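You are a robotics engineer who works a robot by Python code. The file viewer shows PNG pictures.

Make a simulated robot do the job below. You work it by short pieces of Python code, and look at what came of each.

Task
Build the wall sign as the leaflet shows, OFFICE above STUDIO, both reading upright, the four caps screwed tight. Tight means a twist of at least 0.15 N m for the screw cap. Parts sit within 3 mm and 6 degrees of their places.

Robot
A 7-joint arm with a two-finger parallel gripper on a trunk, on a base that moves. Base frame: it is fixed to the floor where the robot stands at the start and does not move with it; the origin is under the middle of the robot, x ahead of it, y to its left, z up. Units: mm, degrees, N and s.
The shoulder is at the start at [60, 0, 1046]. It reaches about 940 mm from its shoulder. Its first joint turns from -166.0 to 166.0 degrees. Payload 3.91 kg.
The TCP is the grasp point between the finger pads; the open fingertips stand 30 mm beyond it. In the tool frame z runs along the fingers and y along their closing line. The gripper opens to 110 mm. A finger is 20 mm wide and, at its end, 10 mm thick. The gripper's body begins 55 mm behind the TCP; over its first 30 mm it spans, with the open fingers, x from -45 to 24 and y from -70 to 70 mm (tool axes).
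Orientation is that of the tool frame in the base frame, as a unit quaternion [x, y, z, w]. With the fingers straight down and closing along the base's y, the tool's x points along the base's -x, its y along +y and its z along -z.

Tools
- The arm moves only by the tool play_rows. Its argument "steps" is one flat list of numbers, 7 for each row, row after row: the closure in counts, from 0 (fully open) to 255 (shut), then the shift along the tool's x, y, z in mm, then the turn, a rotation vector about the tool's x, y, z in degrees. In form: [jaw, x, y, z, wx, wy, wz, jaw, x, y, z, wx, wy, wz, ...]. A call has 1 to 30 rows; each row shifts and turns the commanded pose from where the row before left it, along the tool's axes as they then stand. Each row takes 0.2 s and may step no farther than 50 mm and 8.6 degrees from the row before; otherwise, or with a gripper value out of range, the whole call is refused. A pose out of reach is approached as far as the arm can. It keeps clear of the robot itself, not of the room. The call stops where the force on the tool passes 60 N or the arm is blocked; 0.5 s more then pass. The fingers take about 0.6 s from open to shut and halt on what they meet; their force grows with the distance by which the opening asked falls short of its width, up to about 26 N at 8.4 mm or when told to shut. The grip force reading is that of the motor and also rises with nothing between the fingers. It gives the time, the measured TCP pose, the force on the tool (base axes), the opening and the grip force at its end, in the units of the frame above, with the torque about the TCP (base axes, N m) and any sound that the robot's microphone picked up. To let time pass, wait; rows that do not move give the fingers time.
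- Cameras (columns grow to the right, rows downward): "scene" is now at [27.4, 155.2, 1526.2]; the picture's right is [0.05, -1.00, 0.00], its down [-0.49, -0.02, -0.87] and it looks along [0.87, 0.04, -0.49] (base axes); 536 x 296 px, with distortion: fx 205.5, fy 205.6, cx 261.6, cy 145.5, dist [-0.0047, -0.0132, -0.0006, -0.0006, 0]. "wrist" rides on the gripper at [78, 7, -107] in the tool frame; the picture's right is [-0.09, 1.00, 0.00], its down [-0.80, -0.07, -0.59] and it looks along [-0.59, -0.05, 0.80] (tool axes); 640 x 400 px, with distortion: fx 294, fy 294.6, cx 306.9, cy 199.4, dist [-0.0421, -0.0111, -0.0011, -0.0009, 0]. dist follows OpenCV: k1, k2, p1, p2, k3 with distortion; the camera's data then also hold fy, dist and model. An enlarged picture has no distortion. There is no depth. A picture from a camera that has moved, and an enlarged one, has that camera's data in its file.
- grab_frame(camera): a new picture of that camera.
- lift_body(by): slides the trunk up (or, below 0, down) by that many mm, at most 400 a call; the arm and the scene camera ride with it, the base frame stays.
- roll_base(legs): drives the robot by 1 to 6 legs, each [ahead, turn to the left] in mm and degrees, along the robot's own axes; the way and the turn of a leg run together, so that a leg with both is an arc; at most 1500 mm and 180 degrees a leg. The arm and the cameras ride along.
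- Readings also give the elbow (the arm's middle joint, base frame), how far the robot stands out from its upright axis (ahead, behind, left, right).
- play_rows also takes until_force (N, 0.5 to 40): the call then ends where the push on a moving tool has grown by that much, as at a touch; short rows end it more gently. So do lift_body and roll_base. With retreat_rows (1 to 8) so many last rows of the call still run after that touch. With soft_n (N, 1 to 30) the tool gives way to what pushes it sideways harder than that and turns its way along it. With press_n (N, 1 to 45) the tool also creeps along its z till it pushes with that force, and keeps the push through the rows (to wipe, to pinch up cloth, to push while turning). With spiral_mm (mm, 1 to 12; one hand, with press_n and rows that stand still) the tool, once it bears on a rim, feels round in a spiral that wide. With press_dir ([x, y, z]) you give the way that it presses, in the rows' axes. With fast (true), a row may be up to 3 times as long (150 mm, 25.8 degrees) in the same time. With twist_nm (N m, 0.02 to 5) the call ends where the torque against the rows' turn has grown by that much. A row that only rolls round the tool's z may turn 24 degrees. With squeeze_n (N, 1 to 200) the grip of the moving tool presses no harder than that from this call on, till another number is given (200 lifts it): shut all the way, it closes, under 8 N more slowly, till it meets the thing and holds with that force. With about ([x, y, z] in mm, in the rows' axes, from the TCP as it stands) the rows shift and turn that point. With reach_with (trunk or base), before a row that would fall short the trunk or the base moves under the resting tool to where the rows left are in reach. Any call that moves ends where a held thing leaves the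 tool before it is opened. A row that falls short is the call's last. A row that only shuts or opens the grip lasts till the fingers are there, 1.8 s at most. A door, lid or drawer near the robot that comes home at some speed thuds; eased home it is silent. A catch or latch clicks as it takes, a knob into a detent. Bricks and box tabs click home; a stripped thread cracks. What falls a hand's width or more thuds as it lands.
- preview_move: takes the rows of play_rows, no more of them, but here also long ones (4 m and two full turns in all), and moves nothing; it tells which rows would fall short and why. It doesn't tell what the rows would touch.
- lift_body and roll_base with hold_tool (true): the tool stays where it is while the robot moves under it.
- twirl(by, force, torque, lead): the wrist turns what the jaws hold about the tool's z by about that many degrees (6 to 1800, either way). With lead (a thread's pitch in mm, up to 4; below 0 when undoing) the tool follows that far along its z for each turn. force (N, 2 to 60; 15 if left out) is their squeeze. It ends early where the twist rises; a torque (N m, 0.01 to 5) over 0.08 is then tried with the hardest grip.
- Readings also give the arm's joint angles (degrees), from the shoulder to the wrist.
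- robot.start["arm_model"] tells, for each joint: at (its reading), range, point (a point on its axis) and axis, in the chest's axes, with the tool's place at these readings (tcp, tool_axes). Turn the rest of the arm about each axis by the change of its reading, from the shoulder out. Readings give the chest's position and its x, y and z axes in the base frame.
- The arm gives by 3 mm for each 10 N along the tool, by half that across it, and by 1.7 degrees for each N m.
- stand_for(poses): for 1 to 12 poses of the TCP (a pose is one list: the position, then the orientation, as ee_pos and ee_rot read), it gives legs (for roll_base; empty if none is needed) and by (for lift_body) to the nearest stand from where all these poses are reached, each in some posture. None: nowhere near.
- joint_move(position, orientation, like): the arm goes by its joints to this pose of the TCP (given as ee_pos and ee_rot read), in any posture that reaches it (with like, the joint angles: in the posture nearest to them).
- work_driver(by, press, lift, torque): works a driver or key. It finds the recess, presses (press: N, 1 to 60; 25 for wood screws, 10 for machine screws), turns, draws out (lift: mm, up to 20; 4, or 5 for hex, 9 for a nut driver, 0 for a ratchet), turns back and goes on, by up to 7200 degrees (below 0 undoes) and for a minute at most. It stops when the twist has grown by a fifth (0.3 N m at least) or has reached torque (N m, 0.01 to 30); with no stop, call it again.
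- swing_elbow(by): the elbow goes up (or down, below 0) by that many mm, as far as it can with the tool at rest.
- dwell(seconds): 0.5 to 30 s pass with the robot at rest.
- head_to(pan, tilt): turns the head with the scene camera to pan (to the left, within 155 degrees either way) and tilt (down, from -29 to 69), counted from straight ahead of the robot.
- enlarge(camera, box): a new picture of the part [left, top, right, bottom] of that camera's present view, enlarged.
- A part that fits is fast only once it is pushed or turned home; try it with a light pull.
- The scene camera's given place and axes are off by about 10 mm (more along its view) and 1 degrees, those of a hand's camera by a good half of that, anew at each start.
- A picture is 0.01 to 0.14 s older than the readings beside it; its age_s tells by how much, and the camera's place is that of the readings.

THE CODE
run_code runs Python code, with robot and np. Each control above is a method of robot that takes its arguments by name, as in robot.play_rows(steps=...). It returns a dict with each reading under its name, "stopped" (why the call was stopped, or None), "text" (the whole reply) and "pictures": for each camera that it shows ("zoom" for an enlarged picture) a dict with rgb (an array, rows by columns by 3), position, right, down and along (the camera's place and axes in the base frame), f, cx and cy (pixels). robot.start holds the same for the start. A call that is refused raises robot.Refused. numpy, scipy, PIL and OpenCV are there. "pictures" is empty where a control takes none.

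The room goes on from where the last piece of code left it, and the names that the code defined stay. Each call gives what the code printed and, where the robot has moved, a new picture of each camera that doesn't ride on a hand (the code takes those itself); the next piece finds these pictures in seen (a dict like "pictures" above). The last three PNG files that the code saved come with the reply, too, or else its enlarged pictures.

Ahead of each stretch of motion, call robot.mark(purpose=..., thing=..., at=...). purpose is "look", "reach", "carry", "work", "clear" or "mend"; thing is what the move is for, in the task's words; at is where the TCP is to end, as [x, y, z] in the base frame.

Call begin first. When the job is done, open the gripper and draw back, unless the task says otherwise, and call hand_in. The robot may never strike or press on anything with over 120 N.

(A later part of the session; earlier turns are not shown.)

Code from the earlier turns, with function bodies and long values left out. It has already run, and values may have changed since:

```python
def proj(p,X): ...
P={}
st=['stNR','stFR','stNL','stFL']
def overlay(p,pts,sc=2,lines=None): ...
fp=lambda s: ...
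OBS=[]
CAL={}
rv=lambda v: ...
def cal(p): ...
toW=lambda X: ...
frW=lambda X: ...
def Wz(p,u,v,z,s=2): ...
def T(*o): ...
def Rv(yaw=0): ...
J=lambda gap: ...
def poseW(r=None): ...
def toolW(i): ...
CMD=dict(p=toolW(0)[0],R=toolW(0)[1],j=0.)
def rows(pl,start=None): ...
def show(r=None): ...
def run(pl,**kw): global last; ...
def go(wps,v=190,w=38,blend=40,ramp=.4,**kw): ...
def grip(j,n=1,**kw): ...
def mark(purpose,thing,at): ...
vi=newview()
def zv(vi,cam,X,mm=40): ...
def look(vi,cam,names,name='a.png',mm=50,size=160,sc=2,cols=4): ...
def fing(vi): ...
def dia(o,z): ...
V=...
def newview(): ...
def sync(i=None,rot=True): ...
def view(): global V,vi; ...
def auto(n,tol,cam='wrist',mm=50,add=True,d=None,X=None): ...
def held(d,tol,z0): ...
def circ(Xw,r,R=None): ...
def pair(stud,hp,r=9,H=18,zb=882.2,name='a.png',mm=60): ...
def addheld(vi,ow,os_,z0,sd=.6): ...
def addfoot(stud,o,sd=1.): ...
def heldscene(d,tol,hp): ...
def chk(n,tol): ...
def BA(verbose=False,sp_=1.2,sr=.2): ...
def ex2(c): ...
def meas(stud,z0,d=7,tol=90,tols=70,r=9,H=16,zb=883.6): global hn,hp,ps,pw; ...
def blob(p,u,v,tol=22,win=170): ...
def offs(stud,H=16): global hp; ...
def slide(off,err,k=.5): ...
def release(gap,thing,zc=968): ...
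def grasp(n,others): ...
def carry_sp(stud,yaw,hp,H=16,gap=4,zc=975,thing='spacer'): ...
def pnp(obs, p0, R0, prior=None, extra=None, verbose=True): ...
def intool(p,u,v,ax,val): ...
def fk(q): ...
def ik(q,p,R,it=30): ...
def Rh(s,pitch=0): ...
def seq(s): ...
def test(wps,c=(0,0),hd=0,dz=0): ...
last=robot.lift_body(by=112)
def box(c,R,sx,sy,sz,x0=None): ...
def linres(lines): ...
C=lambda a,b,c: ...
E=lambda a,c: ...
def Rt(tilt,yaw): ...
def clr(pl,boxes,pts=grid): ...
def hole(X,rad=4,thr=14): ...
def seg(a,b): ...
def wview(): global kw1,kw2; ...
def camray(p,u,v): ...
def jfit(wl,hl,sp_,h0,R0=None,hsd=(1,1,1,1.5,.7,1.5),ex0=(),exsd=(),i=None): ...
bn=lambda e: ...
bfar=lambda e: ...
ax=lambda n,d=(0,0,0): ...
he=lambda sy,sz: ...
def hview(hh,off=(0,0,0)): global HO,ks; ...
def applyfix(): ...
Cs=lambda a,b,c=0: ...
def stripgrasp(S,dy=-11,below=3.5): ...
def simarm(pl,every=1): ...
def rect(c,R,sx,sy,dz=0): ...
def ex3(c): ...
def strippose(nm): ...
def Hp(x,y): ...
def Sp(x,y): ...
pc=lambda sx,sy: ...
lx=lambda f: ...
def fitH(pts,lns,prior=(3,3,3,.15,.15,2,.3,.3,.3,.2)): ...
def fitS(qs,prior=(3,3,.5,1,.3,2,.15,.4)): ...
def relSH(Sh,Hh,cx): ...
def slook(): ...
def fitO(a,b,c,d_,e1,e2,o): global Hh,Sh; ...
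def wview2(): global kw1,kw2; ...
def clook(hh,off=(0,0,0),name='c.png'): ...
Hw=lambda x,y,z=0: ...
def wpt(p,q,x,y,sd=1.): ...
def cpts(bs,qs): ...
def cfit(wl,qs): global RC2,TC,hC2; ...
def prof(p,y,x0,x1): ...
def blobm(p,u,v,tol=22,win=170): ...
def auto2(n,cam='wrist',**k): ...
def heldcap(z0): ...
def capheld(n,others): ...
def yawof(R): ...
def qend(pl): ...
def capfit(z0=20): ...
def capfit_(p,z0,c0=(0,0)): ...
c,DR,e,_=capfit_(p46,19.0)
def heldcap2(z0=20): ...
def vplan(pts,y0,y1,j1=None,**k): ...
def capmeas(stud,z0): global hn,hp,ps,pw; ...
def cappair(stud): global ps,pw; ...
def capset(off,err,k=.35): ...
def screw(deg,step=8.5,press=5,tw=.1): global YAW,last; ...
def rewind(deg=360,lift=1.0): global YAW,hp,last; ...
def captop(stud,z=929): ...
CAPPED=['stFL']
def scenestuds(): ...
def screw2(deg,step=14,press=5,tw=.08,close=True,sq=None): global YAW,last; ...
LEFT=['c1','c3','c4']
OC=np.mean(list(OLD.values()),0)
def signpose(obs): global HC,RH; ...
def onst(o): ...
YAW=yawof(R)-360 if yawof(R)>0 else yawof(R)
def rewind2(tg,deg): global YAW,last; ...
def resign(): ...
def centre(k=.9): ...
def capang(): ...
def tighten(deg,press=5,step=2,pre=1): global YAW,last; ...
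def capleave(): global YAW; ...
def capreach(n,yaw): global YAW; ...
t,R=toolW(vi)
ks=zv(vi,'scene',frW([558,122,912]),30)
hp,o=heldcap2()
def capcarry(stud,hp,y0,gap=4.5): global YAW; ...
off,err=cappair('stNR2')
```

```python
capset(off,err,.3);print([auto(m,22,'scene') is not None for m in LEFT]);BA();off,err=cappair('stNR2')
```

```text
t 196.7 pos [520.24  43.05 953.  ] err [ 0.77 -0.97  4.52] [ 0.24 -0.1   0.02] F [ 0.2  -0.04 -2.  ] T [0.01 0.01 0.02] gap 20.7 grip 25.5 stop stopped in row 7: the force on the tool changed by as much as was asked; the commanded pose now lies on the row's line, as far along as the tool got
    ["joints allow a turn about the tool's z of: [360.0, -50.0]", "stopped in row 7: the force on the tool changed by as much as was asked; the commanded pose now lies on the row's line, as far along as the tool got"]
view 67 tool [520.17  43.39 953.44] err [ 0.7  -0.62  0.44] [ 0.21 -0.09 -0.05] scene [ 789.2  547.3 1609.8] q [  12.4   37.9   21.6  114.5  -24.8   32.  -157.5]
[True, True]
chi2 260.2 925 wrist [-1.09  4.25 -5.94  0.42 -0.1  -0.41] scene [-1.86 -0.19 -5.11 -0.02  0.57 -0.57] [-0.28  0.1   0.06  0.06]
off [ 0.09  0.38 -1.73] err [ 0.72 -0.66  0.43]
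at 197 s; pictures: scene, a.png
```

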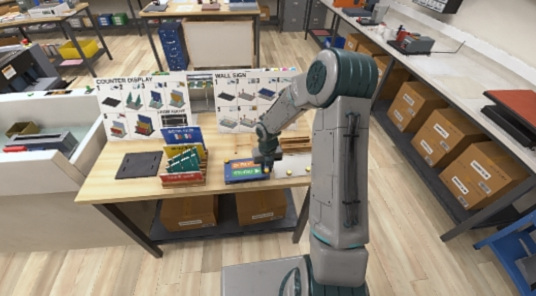

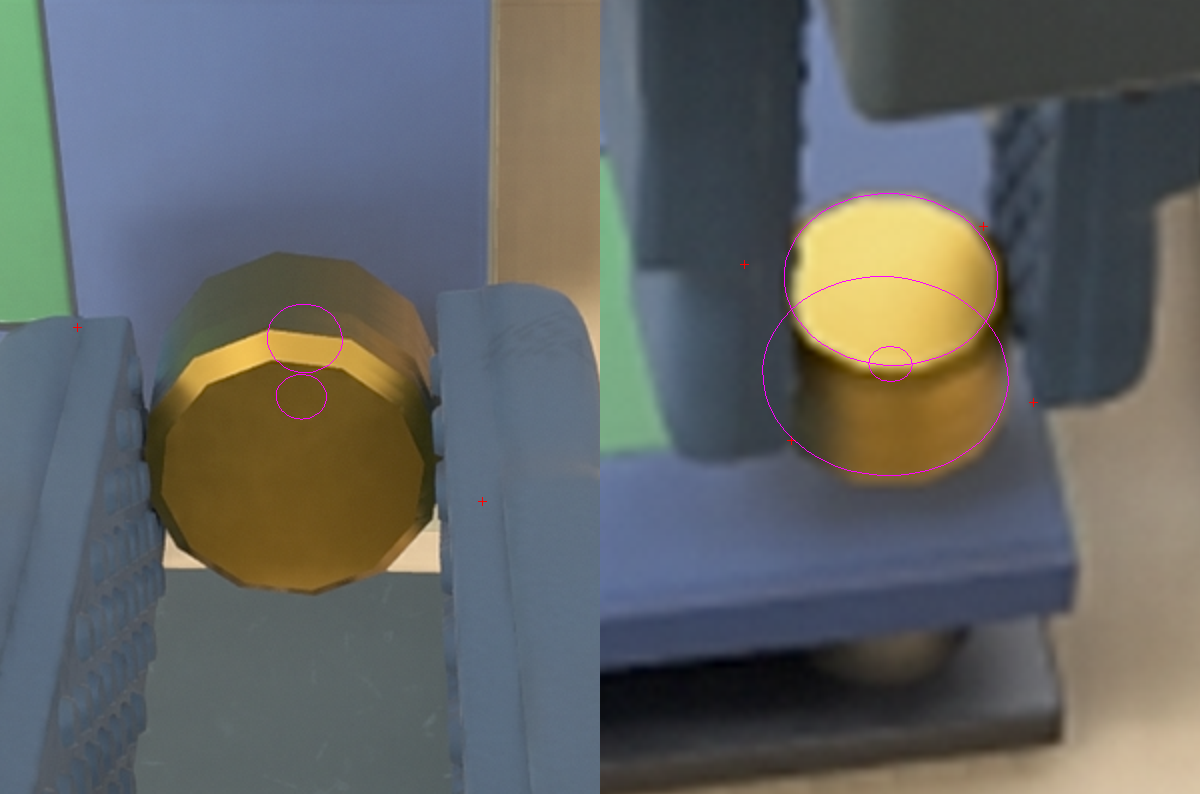

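```python
CAPPED.append('stNR')
def stroke(deg=None,step=17,press=3,tw=.08,close=True):
    global last,YAW,TOT
    mx=(163-last['joint angles'][6])/.92;deg=min(deg or mx,mx)
    n=int(np.ceil(deg/step))+1;w=np.ones(n);w[0]=w[-1]=.5;w*=deg/w.sum();y0=yawof(poseW()[1]);q0=last['joint angles'][6]
    stp=[255,0,0,0,0,0,0] if close else []
    for a in w:stp+=[255,0,0,0,0,0,float(a)]
    last=robot.play_rows(steps=stp,twist_nm=tw,press_n=press);dq=last['joint angles'][6]-q0
    d=deg if not last['stopped'] else (y0-yawof(poseW()[1])-dq+180)%360-180+dq
    YAW-=d;TOT+=d;CMD['R']=CMD['R']*rv([0,0,d]);CMD['j']=255;CMD['p']=np.array([CMD['p'][0],CMD['p'][1],poseW()[0][2]-.25*last['wrist_force'][2]])
    print('turned',round(d),'total',round(TOT),'yaw',round(YAW),'q',last['joint angles']);show();return not last['stopped']
def regrip(stud,deg=None):
    global hp
    mx=(163+last['joint angles'][6])/.92;tg=CMD['p'].copy();tg[2]=OC[2]+12-TOT/360+21.3
    rewind2(tg,min(deg or mx,mx));view();hp,o=heldcap2();assert np.hypot(*hp[:2])<3.5 and 18<hp[2]<24.5
    if np.hypot(*hp[:2])>1.3:centre(.8)
TOT=0;mark('work','screw cap',CMD['p']-[0,0,4])
ok=stroke(close=False,press=4)
if ok:regrip('stNR2');off,err=cappair('stNR2');print(captop('stNR2'))
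```

```text
turned 348 total 348 yaw -164 q [-46.1, 51.2, -54.2, 114.6, 59.2, 47.4, 121.5]
t 201.8 pos [519.52  44.01 951.7 ] err [0.05 0.   0.77] [-0.07 -0.25 -0.33] F [ 0.48 -1.63  3.1 ] T [ 0.05 -0.02  0.01] gap 20.7 grip 26.3 stop None
    ["joints allow a turn about the tool's z of: [60.0, -360.0]"]
t 206.1 pos [519.98  43.3  949.8 ] err [ 0.52 -0.71 -1.41] [0.28 0.23 0.3 ] F [-0.39  0.08 -0.1 ] T [ 0.02  0.01 -0.01] gap 33.8 grip 0.0 stop None
    ["joints allow a turn about the tool's z of: [360.0, -90.0]"]
view 68 tool [519.59  44.08 949.63] err [ 0.13  0.07 -1.57] [0.28 0.23 0.26] scene [ 789.3  547.6 1610.3] q [   9.8   37.8   18.3  114.4  -21.2   31.1 -121.7]
cap in tool [-0.1  -0.46 20.4 ] 18.55265108105771 0.021757526865225252
off [-0.51  1.51 -3.65] err [ 0.13  0.07 -1.57]
[ 0.    0.68 10.06]
at 206 s; pictures: scene, a.png
```

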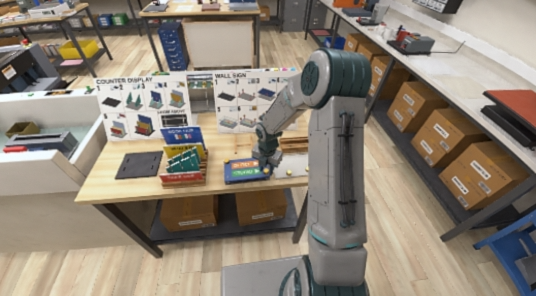

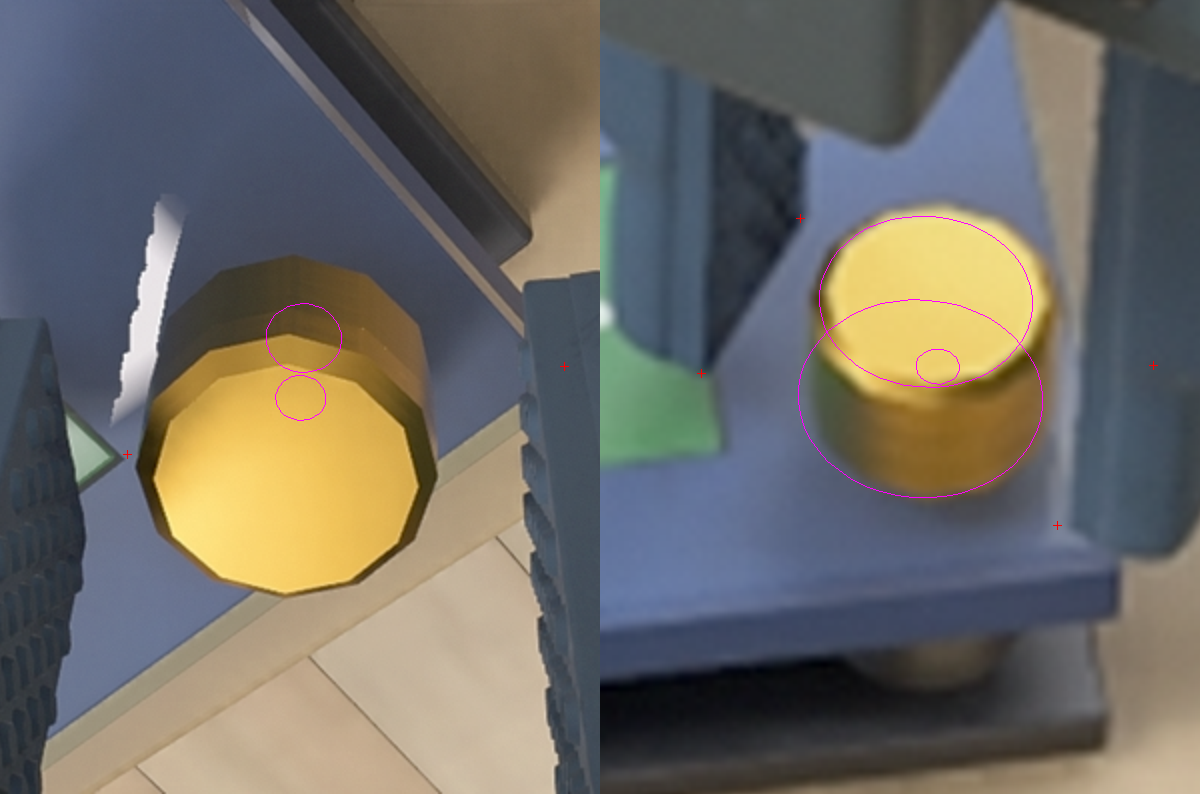

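```python
def rundown(stud,first=False):
    while True:
        fin=TOT>1130
        ok=stroke(step=11 if fin else 17,deg=290 if fin else min(1400-TOT,400),close=not first,press=4 if(first or fin) else 3);first=False
        if not ok or TOT>1750:break
        regrip(stud,None if TOT<1130 else max(150,1560-TOT))
rundown('stNR2');view();hp,o=heldcap2();print('cap angle in hand',capang());off,err=cappair('stNR2')
```

```text
turned 309 total 658 yaw -165 q [-44.1, 49.7, -51.1, 114.5, 56.8, 45.2, 123.4]
t 211.5 pos [518.61  43.59 948.9 ] err [-0.85 -0.43  0.42] [-0.   -0.   -0.27] F [-0.03 -1.63  1.7 ] T [-0.02  0.01  0.  ] gap 20.7 grip 26.1 stop None
    ["joints allow a turn about the tool's z of: [60.0, -360.0]"]
t 215.6 pos [519.06  43.29 949.2 ] err [-0.41 -0.72 -1.15] [0.11 0.04 0.26] F [0.32 0.55 0.2 ] T [ 0.02 -0.02  0.01] gap 33.5 grip 0.1 stop None
    ["joints allow a turn about the tool's z of: [360.0, -80.0]"]
view 69 tool [519.41  43.44 949.18] err [-0.06 -0.57 -1.16] [0.1  0.08 0.27] scene [ 789.1  547.4 1609.9] q [  13.3   38.6   22.8  114.4  -26.8   32.1 -118.8]
cap in tool [-1.27 -0.38 20.63] 18.521234057434274 0.02013248588780492
t 216.1 pos [517.88  45.47 949.9 ] err [-0.91  0.65 -0.45] [-0.04  0.11 -0.15] F [-0.26 -0.25  0.  ] T [ 0.01 -0.02  0.03] gap 33.5 grip 0.1 stop None
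    ["joints allow a turn about the tool's z of: [360.0, -80.0]"]
turned 306 total 964 yaw -159 q [-41.8, 47.7, -47.6, 114.6, 53.3, 43.0, 119.8]
t 221.1 pos [515.89  44.25 948.8 ] err [-2.89 -0.58  0.17] [0.22 0.26 0.25] F [-3.98 -0.51  0.7 ] T [-0.19 -0.    0.03] gap 20.8 grip 25.9 stop None
    ["joints allow a turn about the tool's z of: [60.0, -360.0]"]
t 225.1 pos [518.79  46.92 948.3 ] err [ 0.01  2.09 -1.2 ] [0.01 0.26 0.39] F [ 0.04 -0.31  0.6 ] T [ 0.03  0.   -0.06] gap 33.6 grip 0.0 stop None
    ["joints allow a turn about the tool's z of: [360.0, -80.0]"]
view 70 tool [518.66  46.45 948.59] err [-0.13  1.62 -0.9 ] [0.07 0.22 0.37] scene [ 789.2  547.5 1609.8] q [  15.7   39.4   26.2  114.4  -30.8   33.2 -116.7]
cap in tool [ 0.2   1.04 21.07] 18.46017678033902 0.02129229806426025
turned 304 total 1268 yaw -156 q [-40.2, 46.3, -45.0, 114.8, 51.2, 41.0, 118.6]
t 230.2 pos [518.11  45.12 946.9 ] err [-0.67  0.29  0.98] [-0.07 -0.09 -0.04] F [-3.31 -3.2   3.9 ] T [ 0.06  0.05 -0.01] gap 20.9 grip 26.4 stop None
    ["joints allow a turn about the tool's z of: [70.0, -360.0]"]
t 234.3 pos [517.7   45.61 950.1 ] err [-1.08  0.79  1.45] [ 0.14 -0.08  0.5 ] F [0.04 0.2  0.3 ] T [-0.02 -0.04 -0.03] gap 33.9 grip 0.2 stop None
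    ["joints allow a turn about the tool's z of: [360.0, -90.0]"]
view 71 tool [518.24  45.88 949.85] err [-0.55  1.06  1.2 ] [ 0.12 -0.02  0.41] scene [ 789.1  547.4 1610. ] q [  15.8   39.3   26.2  114.6  -30.7   32.9 -105.2]
cap in tool [-0.75 -0.02 22.35] 18.28622724019291 0.01881404624882954
turned 160 total 1428 yaw -24 q [-15.5, 36.8, -12.7, 114.8, 15.4, 29.7, 15.1]
t 239.1 pos [517.25  45.4  950.6 ] err [-1.53  0.57  0.12] [ 0.   -0.26  0.5 ] F [ 0.39 -1.1   0.5 ] T [ 0.03 -0.02 -0.06] gap 20.8 grip 25.8 stop stopped in row 17: the torque grew by the amount asked; the commanded pose is now the measured one
    ["joints allow a turn about the tool's z of: [200.0, -250.0]", 'stopped in row 17: the torque grew by the amount asked; the commanded pose is now the measured one']
view 72 tool [516.67  45.12 950.01] err [-2.12  0.3  -0.46] [ 0.05 -0.17  0.43] scene [ 789.3  547.7 1609.9] q [-15.5  36.8 -12.7 114.8  15.4  29.7  15.1]
cap in tool [-0.69 -0.08 22.96] 18.203543846729723 0.017044406561820047
cap angle in hand -12.08
off [-2.76  1.65 -5.83] err [-2.12  0.3  -0.46]
at 239 s; pictures: scene, a.png
```

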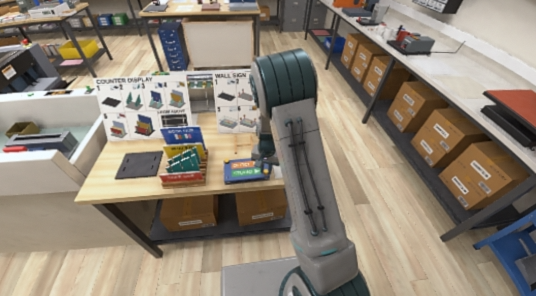

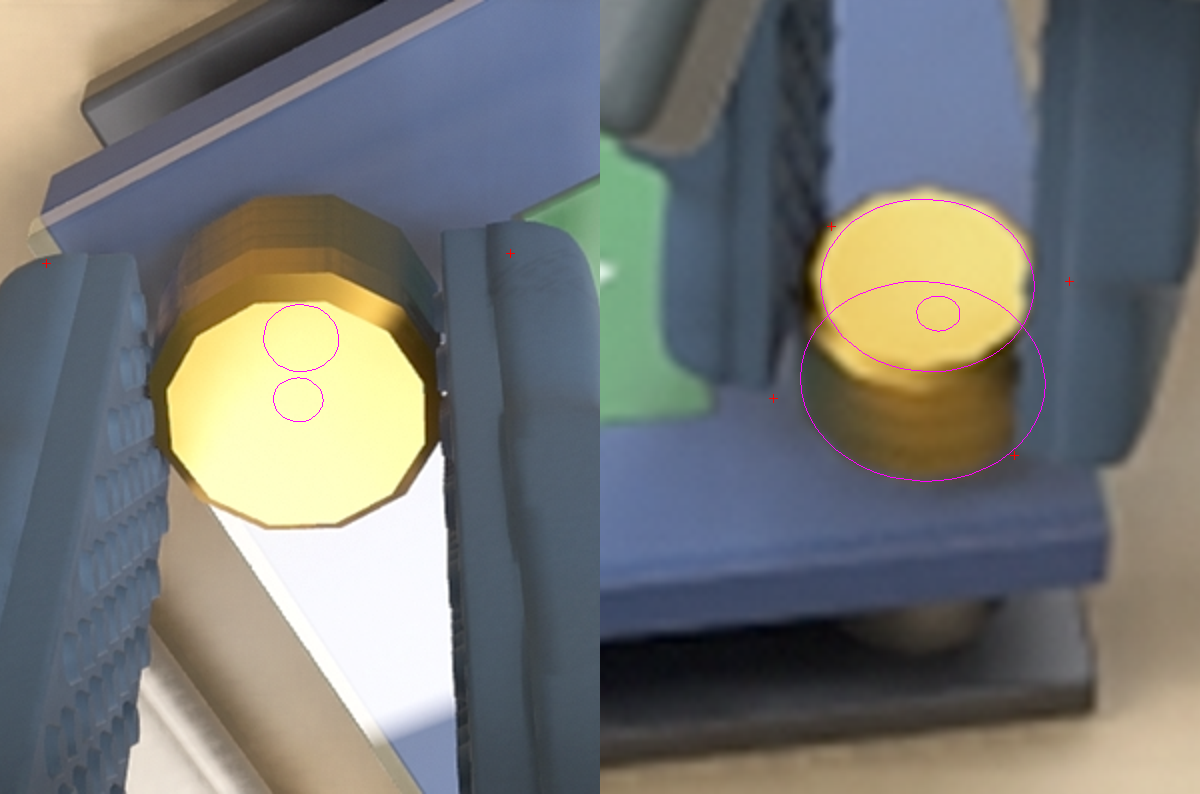

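```python
def finish(stud,deg=39):
    global hp
    CMD['p']=toolW(vi)[0];tighten(deg,5,step=3,pre=1);view();hp,o=heldcap2();print('cap angle in hand',capang());cappair(stud)
finish('stNR2')
```

```text
t 243.8 pos [517.52  45.24 949.8 ] err [0.86 0.12 1.42] [-0.18 -0.37  1.15] F [ 0.66 -0.75  5.7 ] T [-0.02  0.    0.19] gap 20.8 grip 26.6 stop None
    ["joints allow a turn about the tool's z of: [160.0, -290.0]"]
view 73 tool [517.75  44.91 949.22] err [ 1.08 -0.21  0.84] [-0.15 -0.37  1.2 ] scene [ 789.1  548.1 1610. ] q [-23.   38.4 -22.  114.9  26.3  31.2  44.2]
cap in tool [-0.44 -0.07 22.51] 18.263965653896054 0.024398774120968802
cap angle in hand 1.99
off [-2.01  1.23 -6.17] err [ 1.08 -0.21  0.84]
at 244 s; pictures: scene, a.png
```

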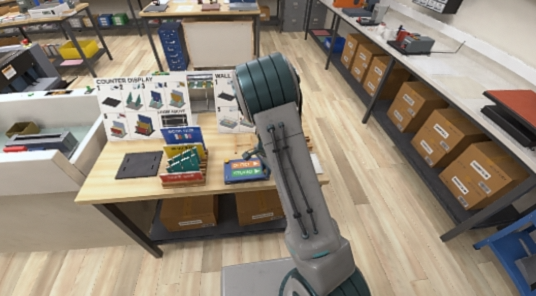

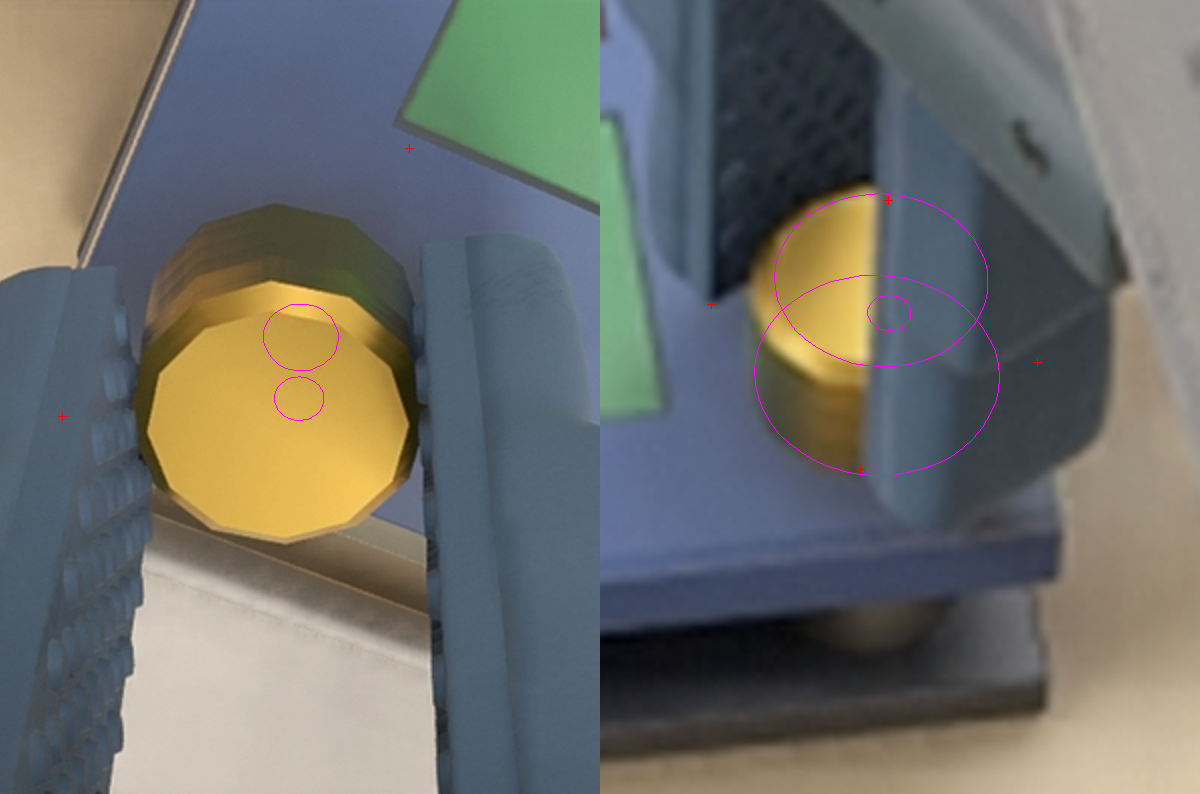

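```python
def nextcap(n,yaw):
    global hp,ks
    capleave();view();t,R=toolW(vi);CMD['p']=(CMD['p']+t)/2;CMD['p'][2]=t[2];CMD['R']=rv(.6*(R*CMD['R'].inv()).as_rotvec(degrees=True))*CMD['R']
    capreach(n,yaw)
    print([auto2(m,mm=70) is not None for m in LEFT]);BA()
    hp,o=heldcap2();overlay(cal(V['wrist']),[P[m+'2'] for m in st],2).save('a.png')
    ks=zv(vi,'scene',frW([558,122,912]),30);overlay(cal(ks),[P[m+'2'] for m in st],2).save('b.png')
nextcap('c1',0)
```

```text
t 244.3 pos [517.42  45.26 949.7 ] err [ 0.76  0.14 -0.1 ] [-0.07 -0.36  0.64] F [ 0.35 -0.79 -0.8 ] T [-0.01 -0.01  0.  ] gap 34.0 grip 0.1 stop None
    ["joints allow a turn about the tool's z of: [160.0, -290.0]"]
view 74 tool [517.88  45.36 949.37] err [ 1.21  0.24 -0.43] [-0.1  -0.36  0.66] scene [ 789.2  547.7 1609.9] q [-23.1  38.4 -22.1 114.9  26.4  31.2  44.6]
12 every row is in reach
t 247.0 pos [525.44 -58.91 916.  ] err [ 1.74 -0.2  -1.97] [0.34 0.13 0.11] F [-0.29  0.57 -0.2 ] T [ 0.01  0.04 -0.02] gap 34.0 grip 0.1 stop None
    ["joints allow a turn about the tool's z of: [230.0, -220.0]"]
view 75 tool [524.9  -58.46 916.36] err [ 1.2   0.25 -1.61] [0.34 0.19 0.06] scene [ 789.   547.7 1610. ] q [  3.2  41.5  -5.7 112.4   9.2  26.7 -15.5]
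[True, True]
chi2 267.8 977 wrist [-1.1   4.25 -5.94  0.42 -0.1  -0.4 ] scene [-1.91 -0.2  -5.12 -0.02  0.57 -0.56] [-0.28  0.1   0.06  0.06]
cap in tool [ 1.64  0.03 19.58] 18.66776690875137 0.014637820919658928
at 247 s; pictures: scene, a.png, b.png
```

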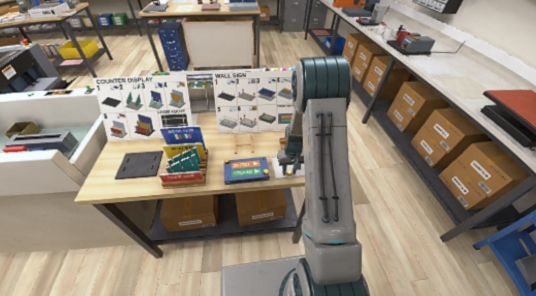

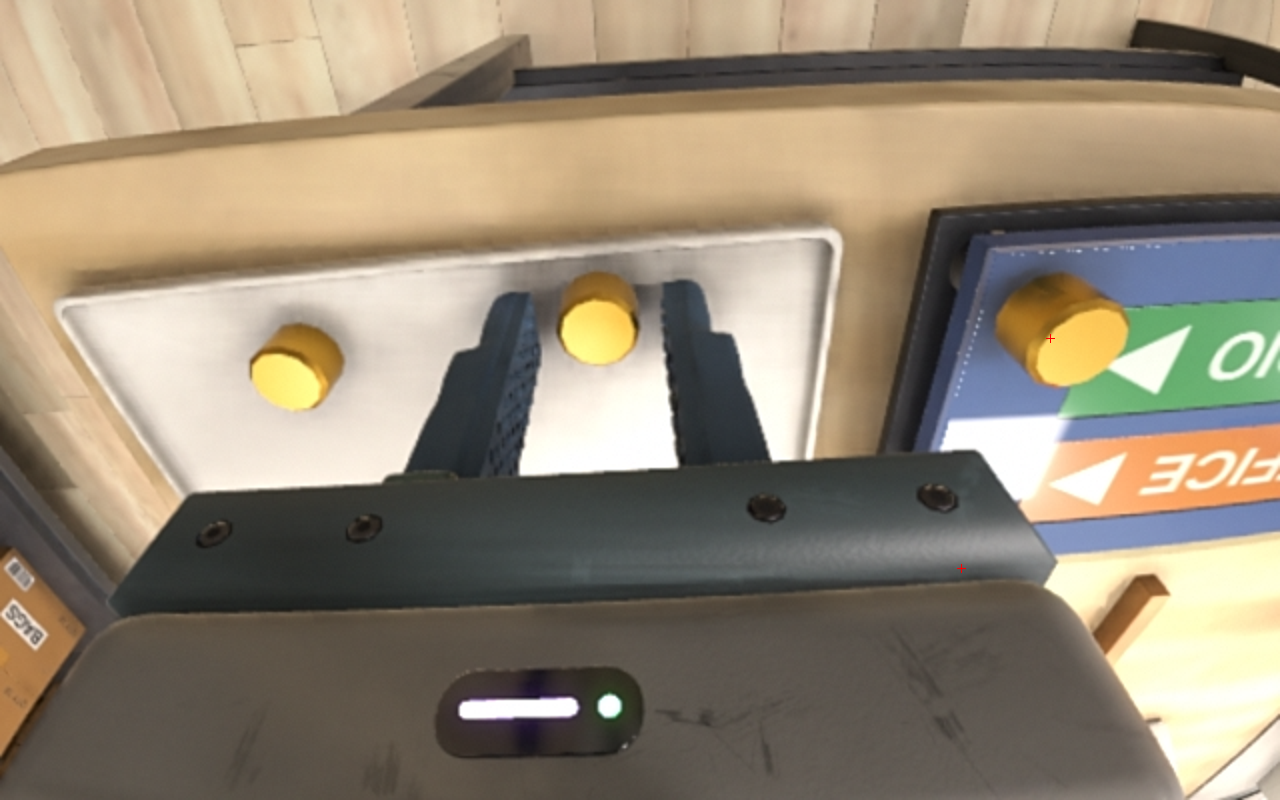

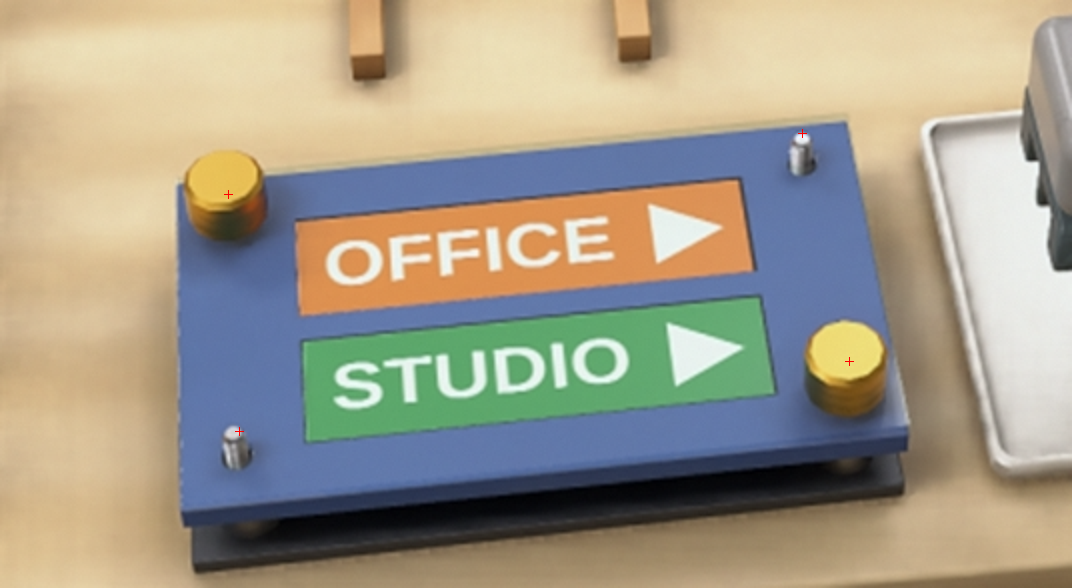

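```python
resign()
run([(CMD['p']+CMD['R'].apply([1.4,0,-.8]),CMD['R'],J(30))]);CMD['p']=CMD['p']+[1.0,.2,-.8];CMD['R']=rv([.15,.1,0])*CMD['R']
grip(255);view();hp,o=heldcap2();LEFT.remove('c1')
capcarry('stNL2',hp,YAW,gap=5);off,err=cappair('stNL2')
```

```text
{'stFR': array([-1.76,  0.42,  0.01]), 'stNL': array([-0.04,  1.7 , -0.01])}
sign shift [-4.61  4.78  0.33] res [-0.08  0.16  0.08 -0.16]
t 247.6 pos [523.8  -57.96 916.8 ] err [ 1.49  0.75 -1.97] [0.27 0.22 0.52] F [-0.96  0.81  1.3 ] T [ 0.01 -0.    0.03] gap 30.7 grip 0.0 stop None
    ["joints allow a turn about the tool's z of: [230.0, -220.0]"]
t 248.2 pos [523.89 -57.98 916.7 ] err [ 0.59  0.53 -1.27] [0.12 0.12 0.52] F [-0.57  0.22  0.1 ] T [-0.02  0.   -0.02] gap 20.9 grip 26.0 stop None
    ['mean force: [-0.12, -0.13, 0.08]', "joints allow a turn about the tool's z of: [230.0, -220.0]"]
view 76 tool [523.73 -57.69 916.59] err [ 0.42  0.81 -1.38] [0.16 0.11 0.49] scene [ 789.2  547.6 1610. ] q [  3.2  41.4  -5.6 112.6   9.   26.6 -15.8]
cap in tool [ 0.49 -0.03 19.01] 18.747993115018588 0.01725428371696136
34 220.96026795519202 [   8.51   48.83   44.27  106.19  -47.49   45.49 -159.37] every row is in reach
t 256.0 pos [515.08 203.6  956.6 ] err [-2.16 -0.67 -0.29] [-0.16 -0.04  0.04] F [-0.79 -0.35 -0.1 ] T [-0.01  0.02 -0.02] gap 20.9 grip 26.4 stop None
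    ["joints allow a turn about the tool's z of: [360.0, -20.0]"]
view 77 tool [515.14 204.48 957.38] err [-2.1   0.21  0.49] [-0.14  0.01  0.07] scene [ 789.3  547.7 1610.2] q [   8.5   48.2   44.   106.7  -47.    45.2 -159.5]
[False]
chi2 270.1 989 wrist [-1.1   4.25 -5.94  0.42 -0.1  -0.4 ] scene [-1.92 -0.2  -5.11 -0.02  0.57 -0.56] [-0.28  0.1   0.06  0.06]
off [-2.06  0.1   5.46] err [-2.05  0.19  0.46]
at 256 s; pictures: scene, a.png
```

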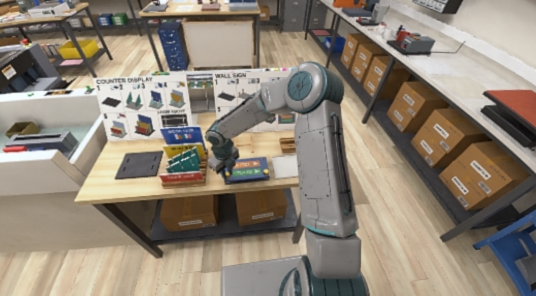

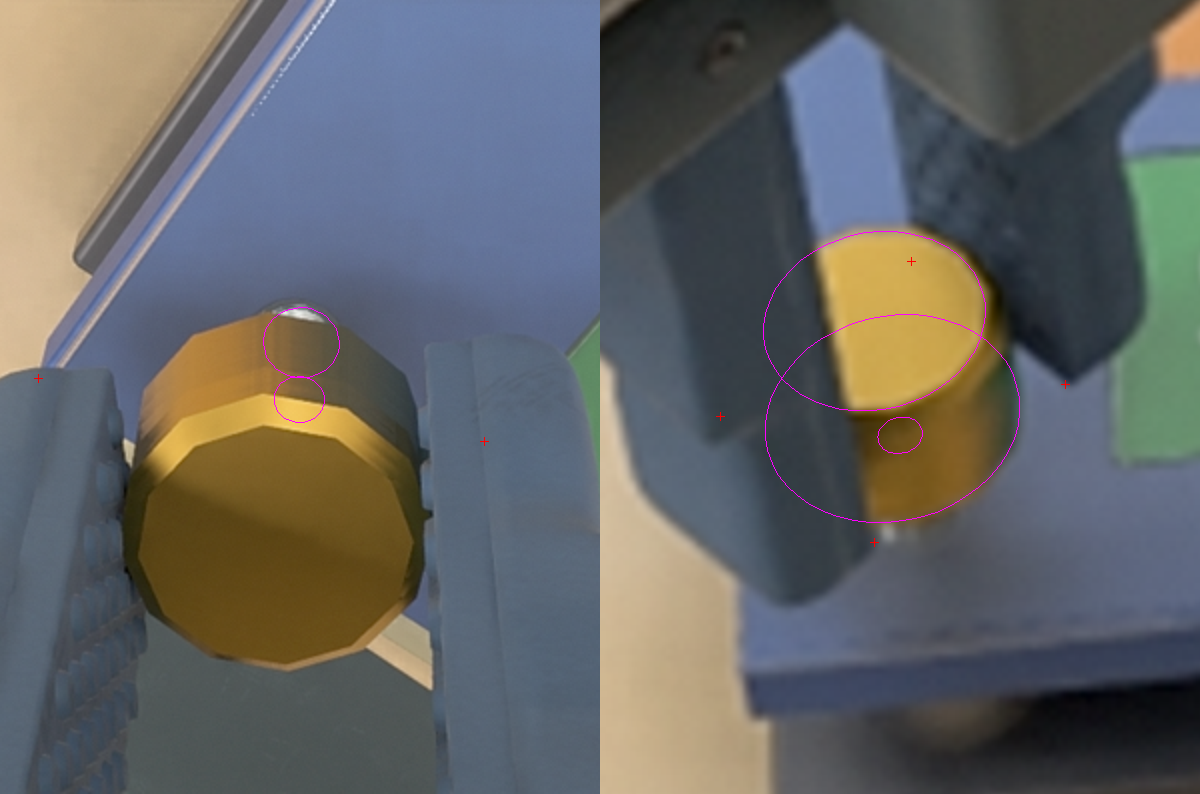

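```python
capset(off+[.25,-.25,0],err+[.25,-.25,0],.3);off,err=cappair('stNL2')
```

```text
t 257.9 pos [516.6  205.02 950.9 ] err [-1.91  0.62  7.73] [-0.16 -0.04  0.04] F [-1.01  1.03 -1.4 ] T [0.01 0.03 0.01] gap 20.9 grip 26.0 stop stopped in row 7: the force on the tool changed by as much as was asked; the commanded pose now lies on the row's line, as far along as the tool got
    ["joints allow a turn about the tool's z of: [360.0, -20.0]", "stopped in row 7: the force on the tool changed by as much as was asked; the commanded pose now lies on the row's line, as far along as the tool got"]
view 78 tool [516.26 204.72 950.35] err [-2.25  0.32 -0.55] [-0.14 -0.02  0.06] scene [ 789.2  547.7 1610.2] q [   8.1   49.    43.3  106.5  -47.6   44.7 -159.2]
off [-0.97  0.37 -1.55] err [-2.25  0.32 -0.55]
at 258 s; pictures: scene, a.png
```

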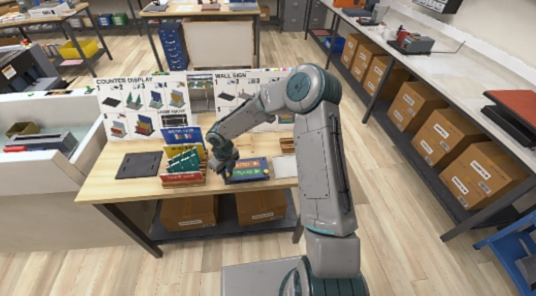

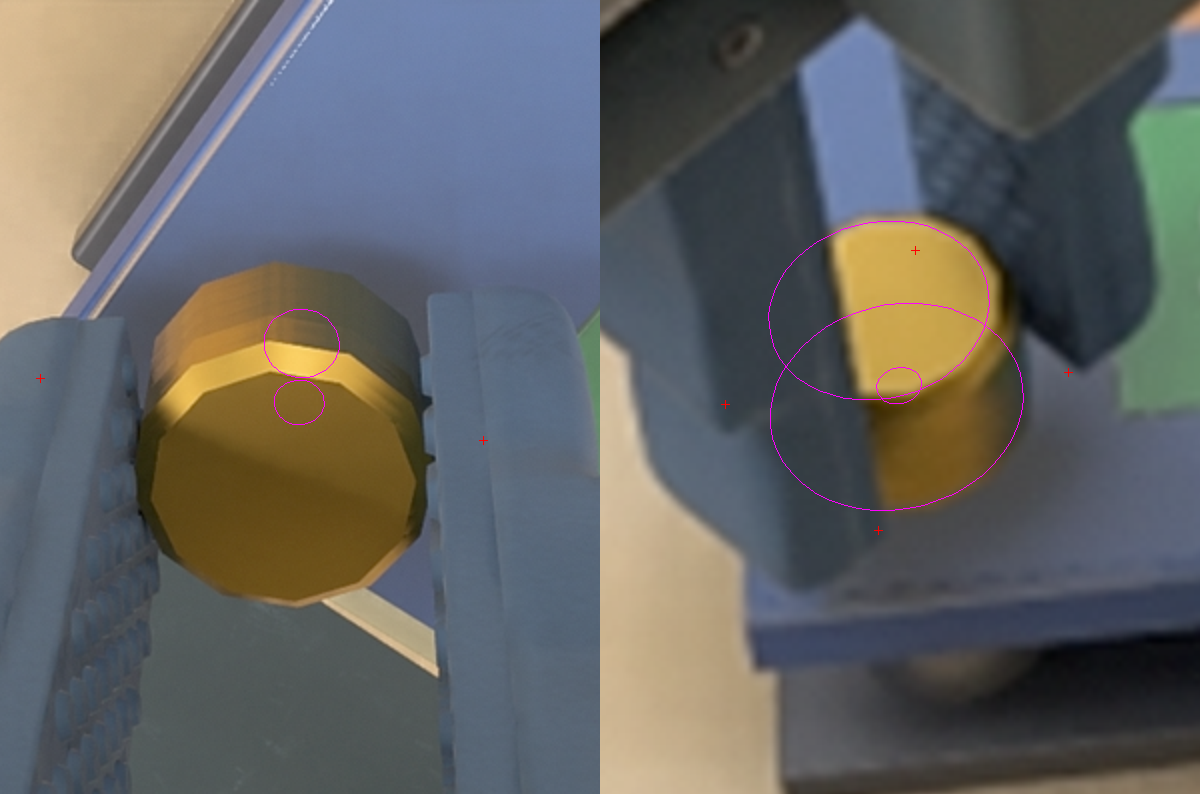

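```python
CAPPED.append('stNL');CMD['p']=CMD['p']+[-1.4,.2,0]
TOT=0;mark('work','screw cap',CMD['p']-[0,0,4])
rundown('stNL2',first=True);view();hp,o=heldcap2();print('cap angle in hand',capang());off,err=cappair('stNL2')
```

```text
turned 350 total 350 yaw -129 q [-52.4, 46.9, -38.3, 106.8, 43.0, 41.4, 118.8]
t 262.6 pos [517.43 202.61 949.  ] err [ 0.32 -1.99  0.83] [ 0.11 -0.31 -0.17] F [-0.   -0.51  3.3 ] T [0.01 0.04 0.06] gap 20.9 grip 26.2 stop None
    ["joints allow a turn about the tool's z of: [70.0, -360.0]"]
t 266.9 pos [517.86 202.72 951.  ] err [ 0.75 -1.88 -0.2 ] [-0.02 -0.16  0.62] F [ 0.55  0.7  -0.1 ] T [0.01 0.01 0.  ] gap 34.5 grip 0.0 stop None
    ["joints allow a turn about the tool's z of: [360.0, -70.0]"]
view 79 tool [517.41 202.58 950.82] err [ 0.31 -2.02 -0.39] [-0.01 -0.18  0.61] scene [ 789.4  547.6 1610.3] q [   3.    45.8   35.6  106.5  -40.    40.8 -121.5]
cap in tool [-0.81 -1.52 20.54] 18.533314119551658 0.023082904994294218
t 267.4 pos [516.4  204.56 950.7 ] err [-0.12 -1.3  -0.5 ] [-0.09 -0.07  0.38] F [ 0.39 -0.59 -0.4 ] T [ 0.    0.01 -0.02] gap 34.5 grip 0.0 stop None
    ["joints allow a turn about the tool's z of: [360.0, -70.0]"]
turned 309 total 659 yaw -132 q [-51.8, 46.6, -37.6, 106.7, 42.2, 41.4, 121.8]
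t 272.9 pos [515.92 203.73 949.8 ] err [-0.6  -2.12  0.67] [ 0.05 -0.15 -0.03] F [-0.67 -0.27  2.7 ] T [0.   0.02 0.01] gap 20.8 grip 26.0 stop None
    ["joints allow a turn about the tool's z of: [70.0, -360.0]"]
t 277.0 pos [515.61 203.7  949.9 ] err [-0.91 -2.15 -0.44] [-0.2  -0.3   0.35] F [0.14 0.18 0.3 ] T [-0.    0.03  0.01] gap 33.9 grip 0.1 stop None
    ["joints allow a turn about the tool's z of: [360.0, -70.0]"]
view 80 tool [515.66 203.87 949.4 ] err [-0.86 -1.98 -0.94] [-0.22 -0.32  0.45] scene [ 789.4  547.5 1610.3] q [   4.3   46.6   37.7  106.8  -42.6   41.5 -119.9]
cap in tool [ 2.55 -0.46 15.96] 19.19223878307404 0.16250202972330285
Traceback (most recent call last):
  File "code126", line 4, in <module>
    rundown('stNL2',first=True);view();hp,o=heldcap2();print('cap angle in hand',capang());off,err=cappair('stNL2')
    ~~~~~~~^^^^^^^^^^^^^^^^^^^^
  File "code121", line 7, in rundown
    regrip(stud,None if TOT<1130 else max(150,1560-TOT))
    ~~~~~~^^^^^^^^^^^^^^^^^^^^^^^^^^^^^^^^^^^^^^^^^^^^^^
  File "code120", line 16, in regrip
    rewind2(tg,min(deg or mx,mx));view();hp,o=heldcap2();assert np.hypot(*hp[:2])<3.5 and 18<hp[2]<24.5
                                                                ^^^^^^^^^^^^^^^^^^^^^^^^^^^^^^^^^^^^^^^
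AssertionError
at 277 s; pictures: scene, 1066_zoom.png, 1072_zoom.png
```

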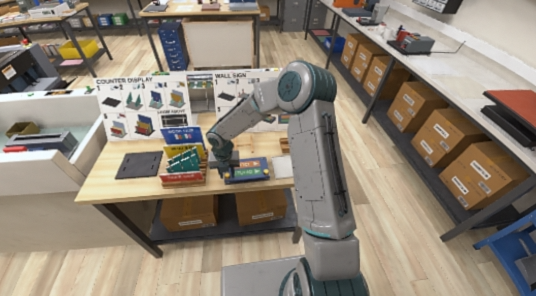

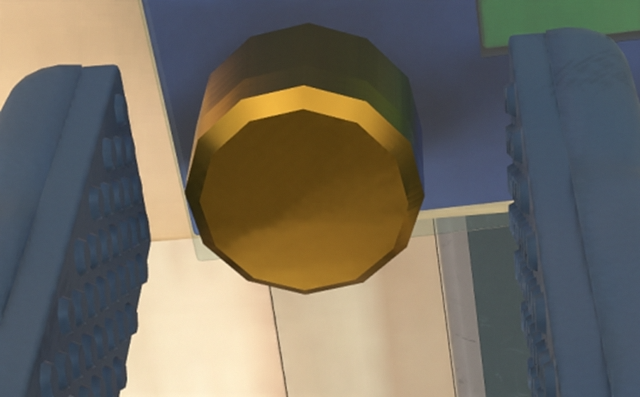

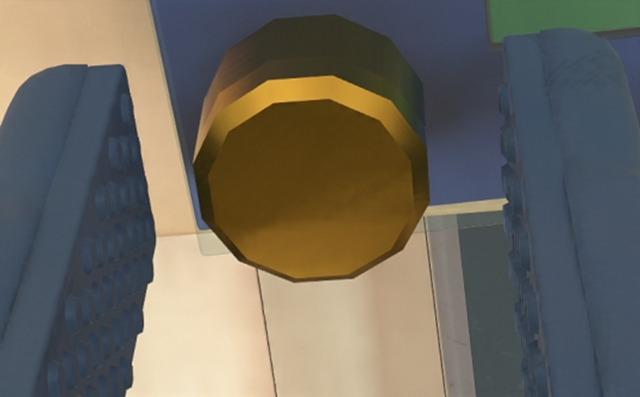

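```python
def heldcap2(z0=20):
    c,d,e,p=capfit(z0);X=np.array([c[0],c[1],z0]);X=CAL['tw']+(X-CAL['tw'])*(DR/d if e<.06 else 1.005);print('cap in tool',X,round(d,2),round(e,3))
    t,R=toolW(vi);return X,(p,*proj(cal(p),frW(t+R.apply(X)))[0])
hp,o=heldcap2();assert np.hypot(*hp[:2])<1.4
rundown('stNL2');view();hp,o=heldcap2();print('cap angle in hand',capang());off,err=cappair('stNL2')
```

```text
cap in tool [-0.16 -0.88 20.66] 19.19 0.183
turned 307 total 967 yaw -130 q [-50.4, 45.8, -35.5, 106.8, 39.9, 40.3, 121.2]
t 282.2 pos [515.82 203.75 949.1 ] err [-0.7 -2.1  0.7] [ 0.06 -0.41  0.13] F [-1.64  0.44  2.8 ] T [ 0.01 -0.    0.01] gap 20.8 grip 25.8 stop None
    ["joints allow a turn about the tool's z of: [70.0, -360.0]"]
t 286.5 pos [518.37 203.23 948.4 ] err [ 1.85 -2.62 -1.09] [-0.16  0.02  0.48] F [-0.04 -0.71  0.2 ] T [-0.01 -0.03 -0.03] gap 33.9 grip 0.0 stop None
    ["joints allow a turn about the tool's z of: [360.0, -70.0]"]
view 81 tool [518.08 203.51 948.51] err [ 1.56 -2.34 -0.98] [-0.12 -0.01  0.49] scene [ 789.3  547.5 1610.3] q [   5.6   47.6   39.5  106.4  -44.1   42.7 -120.6]
cap in tool [-0.92 -0.32 20.58] 18.53 0.039
turned 308 total 1275 yaw -129 q [-49.3, 45.6, -34.1, 106.5, 38.8, 39.9, 121.4]
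t 291.7 pos [517.73 203.57 947.9 ] err [ 1.21 -2.28  0.8 ] [0.26 0.01 0.2 ] F [0.55 2.64 3.2 ] T [-0.08 -0.04  0.06] gap 20.9 grip 25.5 stop None
    ["joints allow a turn about the tool's z of: [70.0, -360.0]"]
t 295.7 pos [518.02 203.51 948.2 ] err [ 1.5  -2.34 -0.43] [-0.31  0.1   0.72] F [-0.46  1.22 -0.1 ] T [-0.02  0.01  0.05] gap 34.2 grip 0.0 stop None
    ["joints allow a turn about the tool's z of: [350.0, -90.0]"]
view 82 tool [517.03 202.82 948.23] err [ 0.51 -3.03 -0.4 ] [-0.31  0.08  0.75] scene [ 789.5  547.7 1610.3] q [   2.6   46.    35.2  106.5  -39.9   40.7 -100.9]
cap in tool [-0.62 -1.17 20.52] 18.54 0.021
t 296.3 pos [515.32 204.27 946.8 ] err [-1.13 -2.64 -1.83] [-0.26  0.25  0.56] F [-0.06 -0.29  0.2 ] T [-0.   -0.02  0.01] gap 34.2 grip 0.1 stop None
    ["joints allow a turn about the tool's z of: [350.0, -90.0]"]
turned 163 total 1438 yaw -7 q [-27.1, 40.4, -4.3, 106.4, 4.9, 33.4, 26.3]
t 301.3 pos [517.1 204.  946.4] err [ 0.65 -2.91 -0.02] [-0.07  0.09  0.56] F [-0.18 -0.88 -0.1 ] T [-0.03 -0.   -0.04] gap 20.3 grip 25.8 stop stopped in row 19: the torque grew by the amount asked; the commanded pose is now the measured one
    ["joints allow a turn about the tool's z of: [190.0, -250.0]", 'stopped in row 19: the torque grew by the amount asked; the commanded pose is now the measured one']
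view 83 tool [516.94 204.13 947.  ] err [ 0.49 -2.78  0.57] [-0.03  0.01  0.51] scene [ 789.4  547.8 1610.2] q [-27.1  40.4  -4.3 106.4   4.9  33.4  26.3]
cap in tool [-0.29 -0.07 20.11] 18.59 0.024
cap angle in hand 10.82
off [-0.38 -0.6  -5.99] err [ 0.49 -2.78  0.57]
at 301 s; pictures: scene, a.png
```

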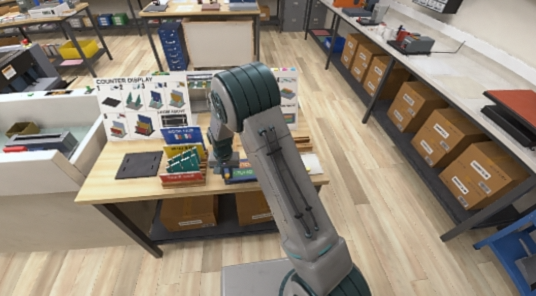

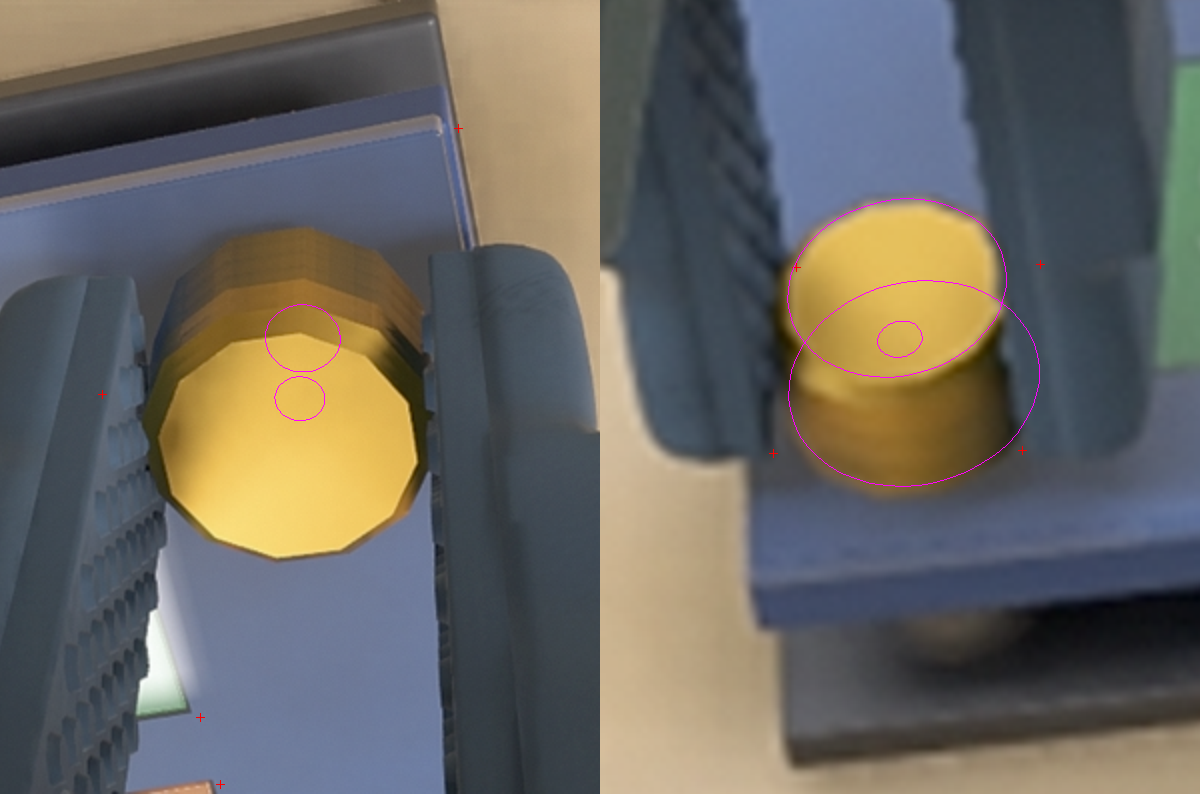

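```python
finish('stNL2')
print(YAW,TOT)
```

```text
t 306.5 pos [518.   203.41 946.1 ] err [ 1.06 -0.72  1.4 ] [-0.11 -0.03  1.01] F [0.01 1.02 5.6 ] T [-0.02  0.02  0.14] gap 21.3 grip 25.6 stop None
    ["joints allow a turn about the tool's z of: [150.0, -290.0]"]
view 84 tool [517.75 203.91 945.74] err [ 0.81 -0.22  1.04] [-0.09  0.03  1.02] scene [ 789.1  548.1 1610.3] q [-34.2  41.3 -13.7 106.3  16.   34.3  55.5]
cap in tool [ 0.41 -0.08 19.13] 18.73 0.022
cap angle in hand -10.73
off [-0.2  -0.53 -6.27] err [ 0.81 -0.22  1.04]
-45.94838080814691 1437.908648763339
at 306 s; pictures: scene, a.png
```

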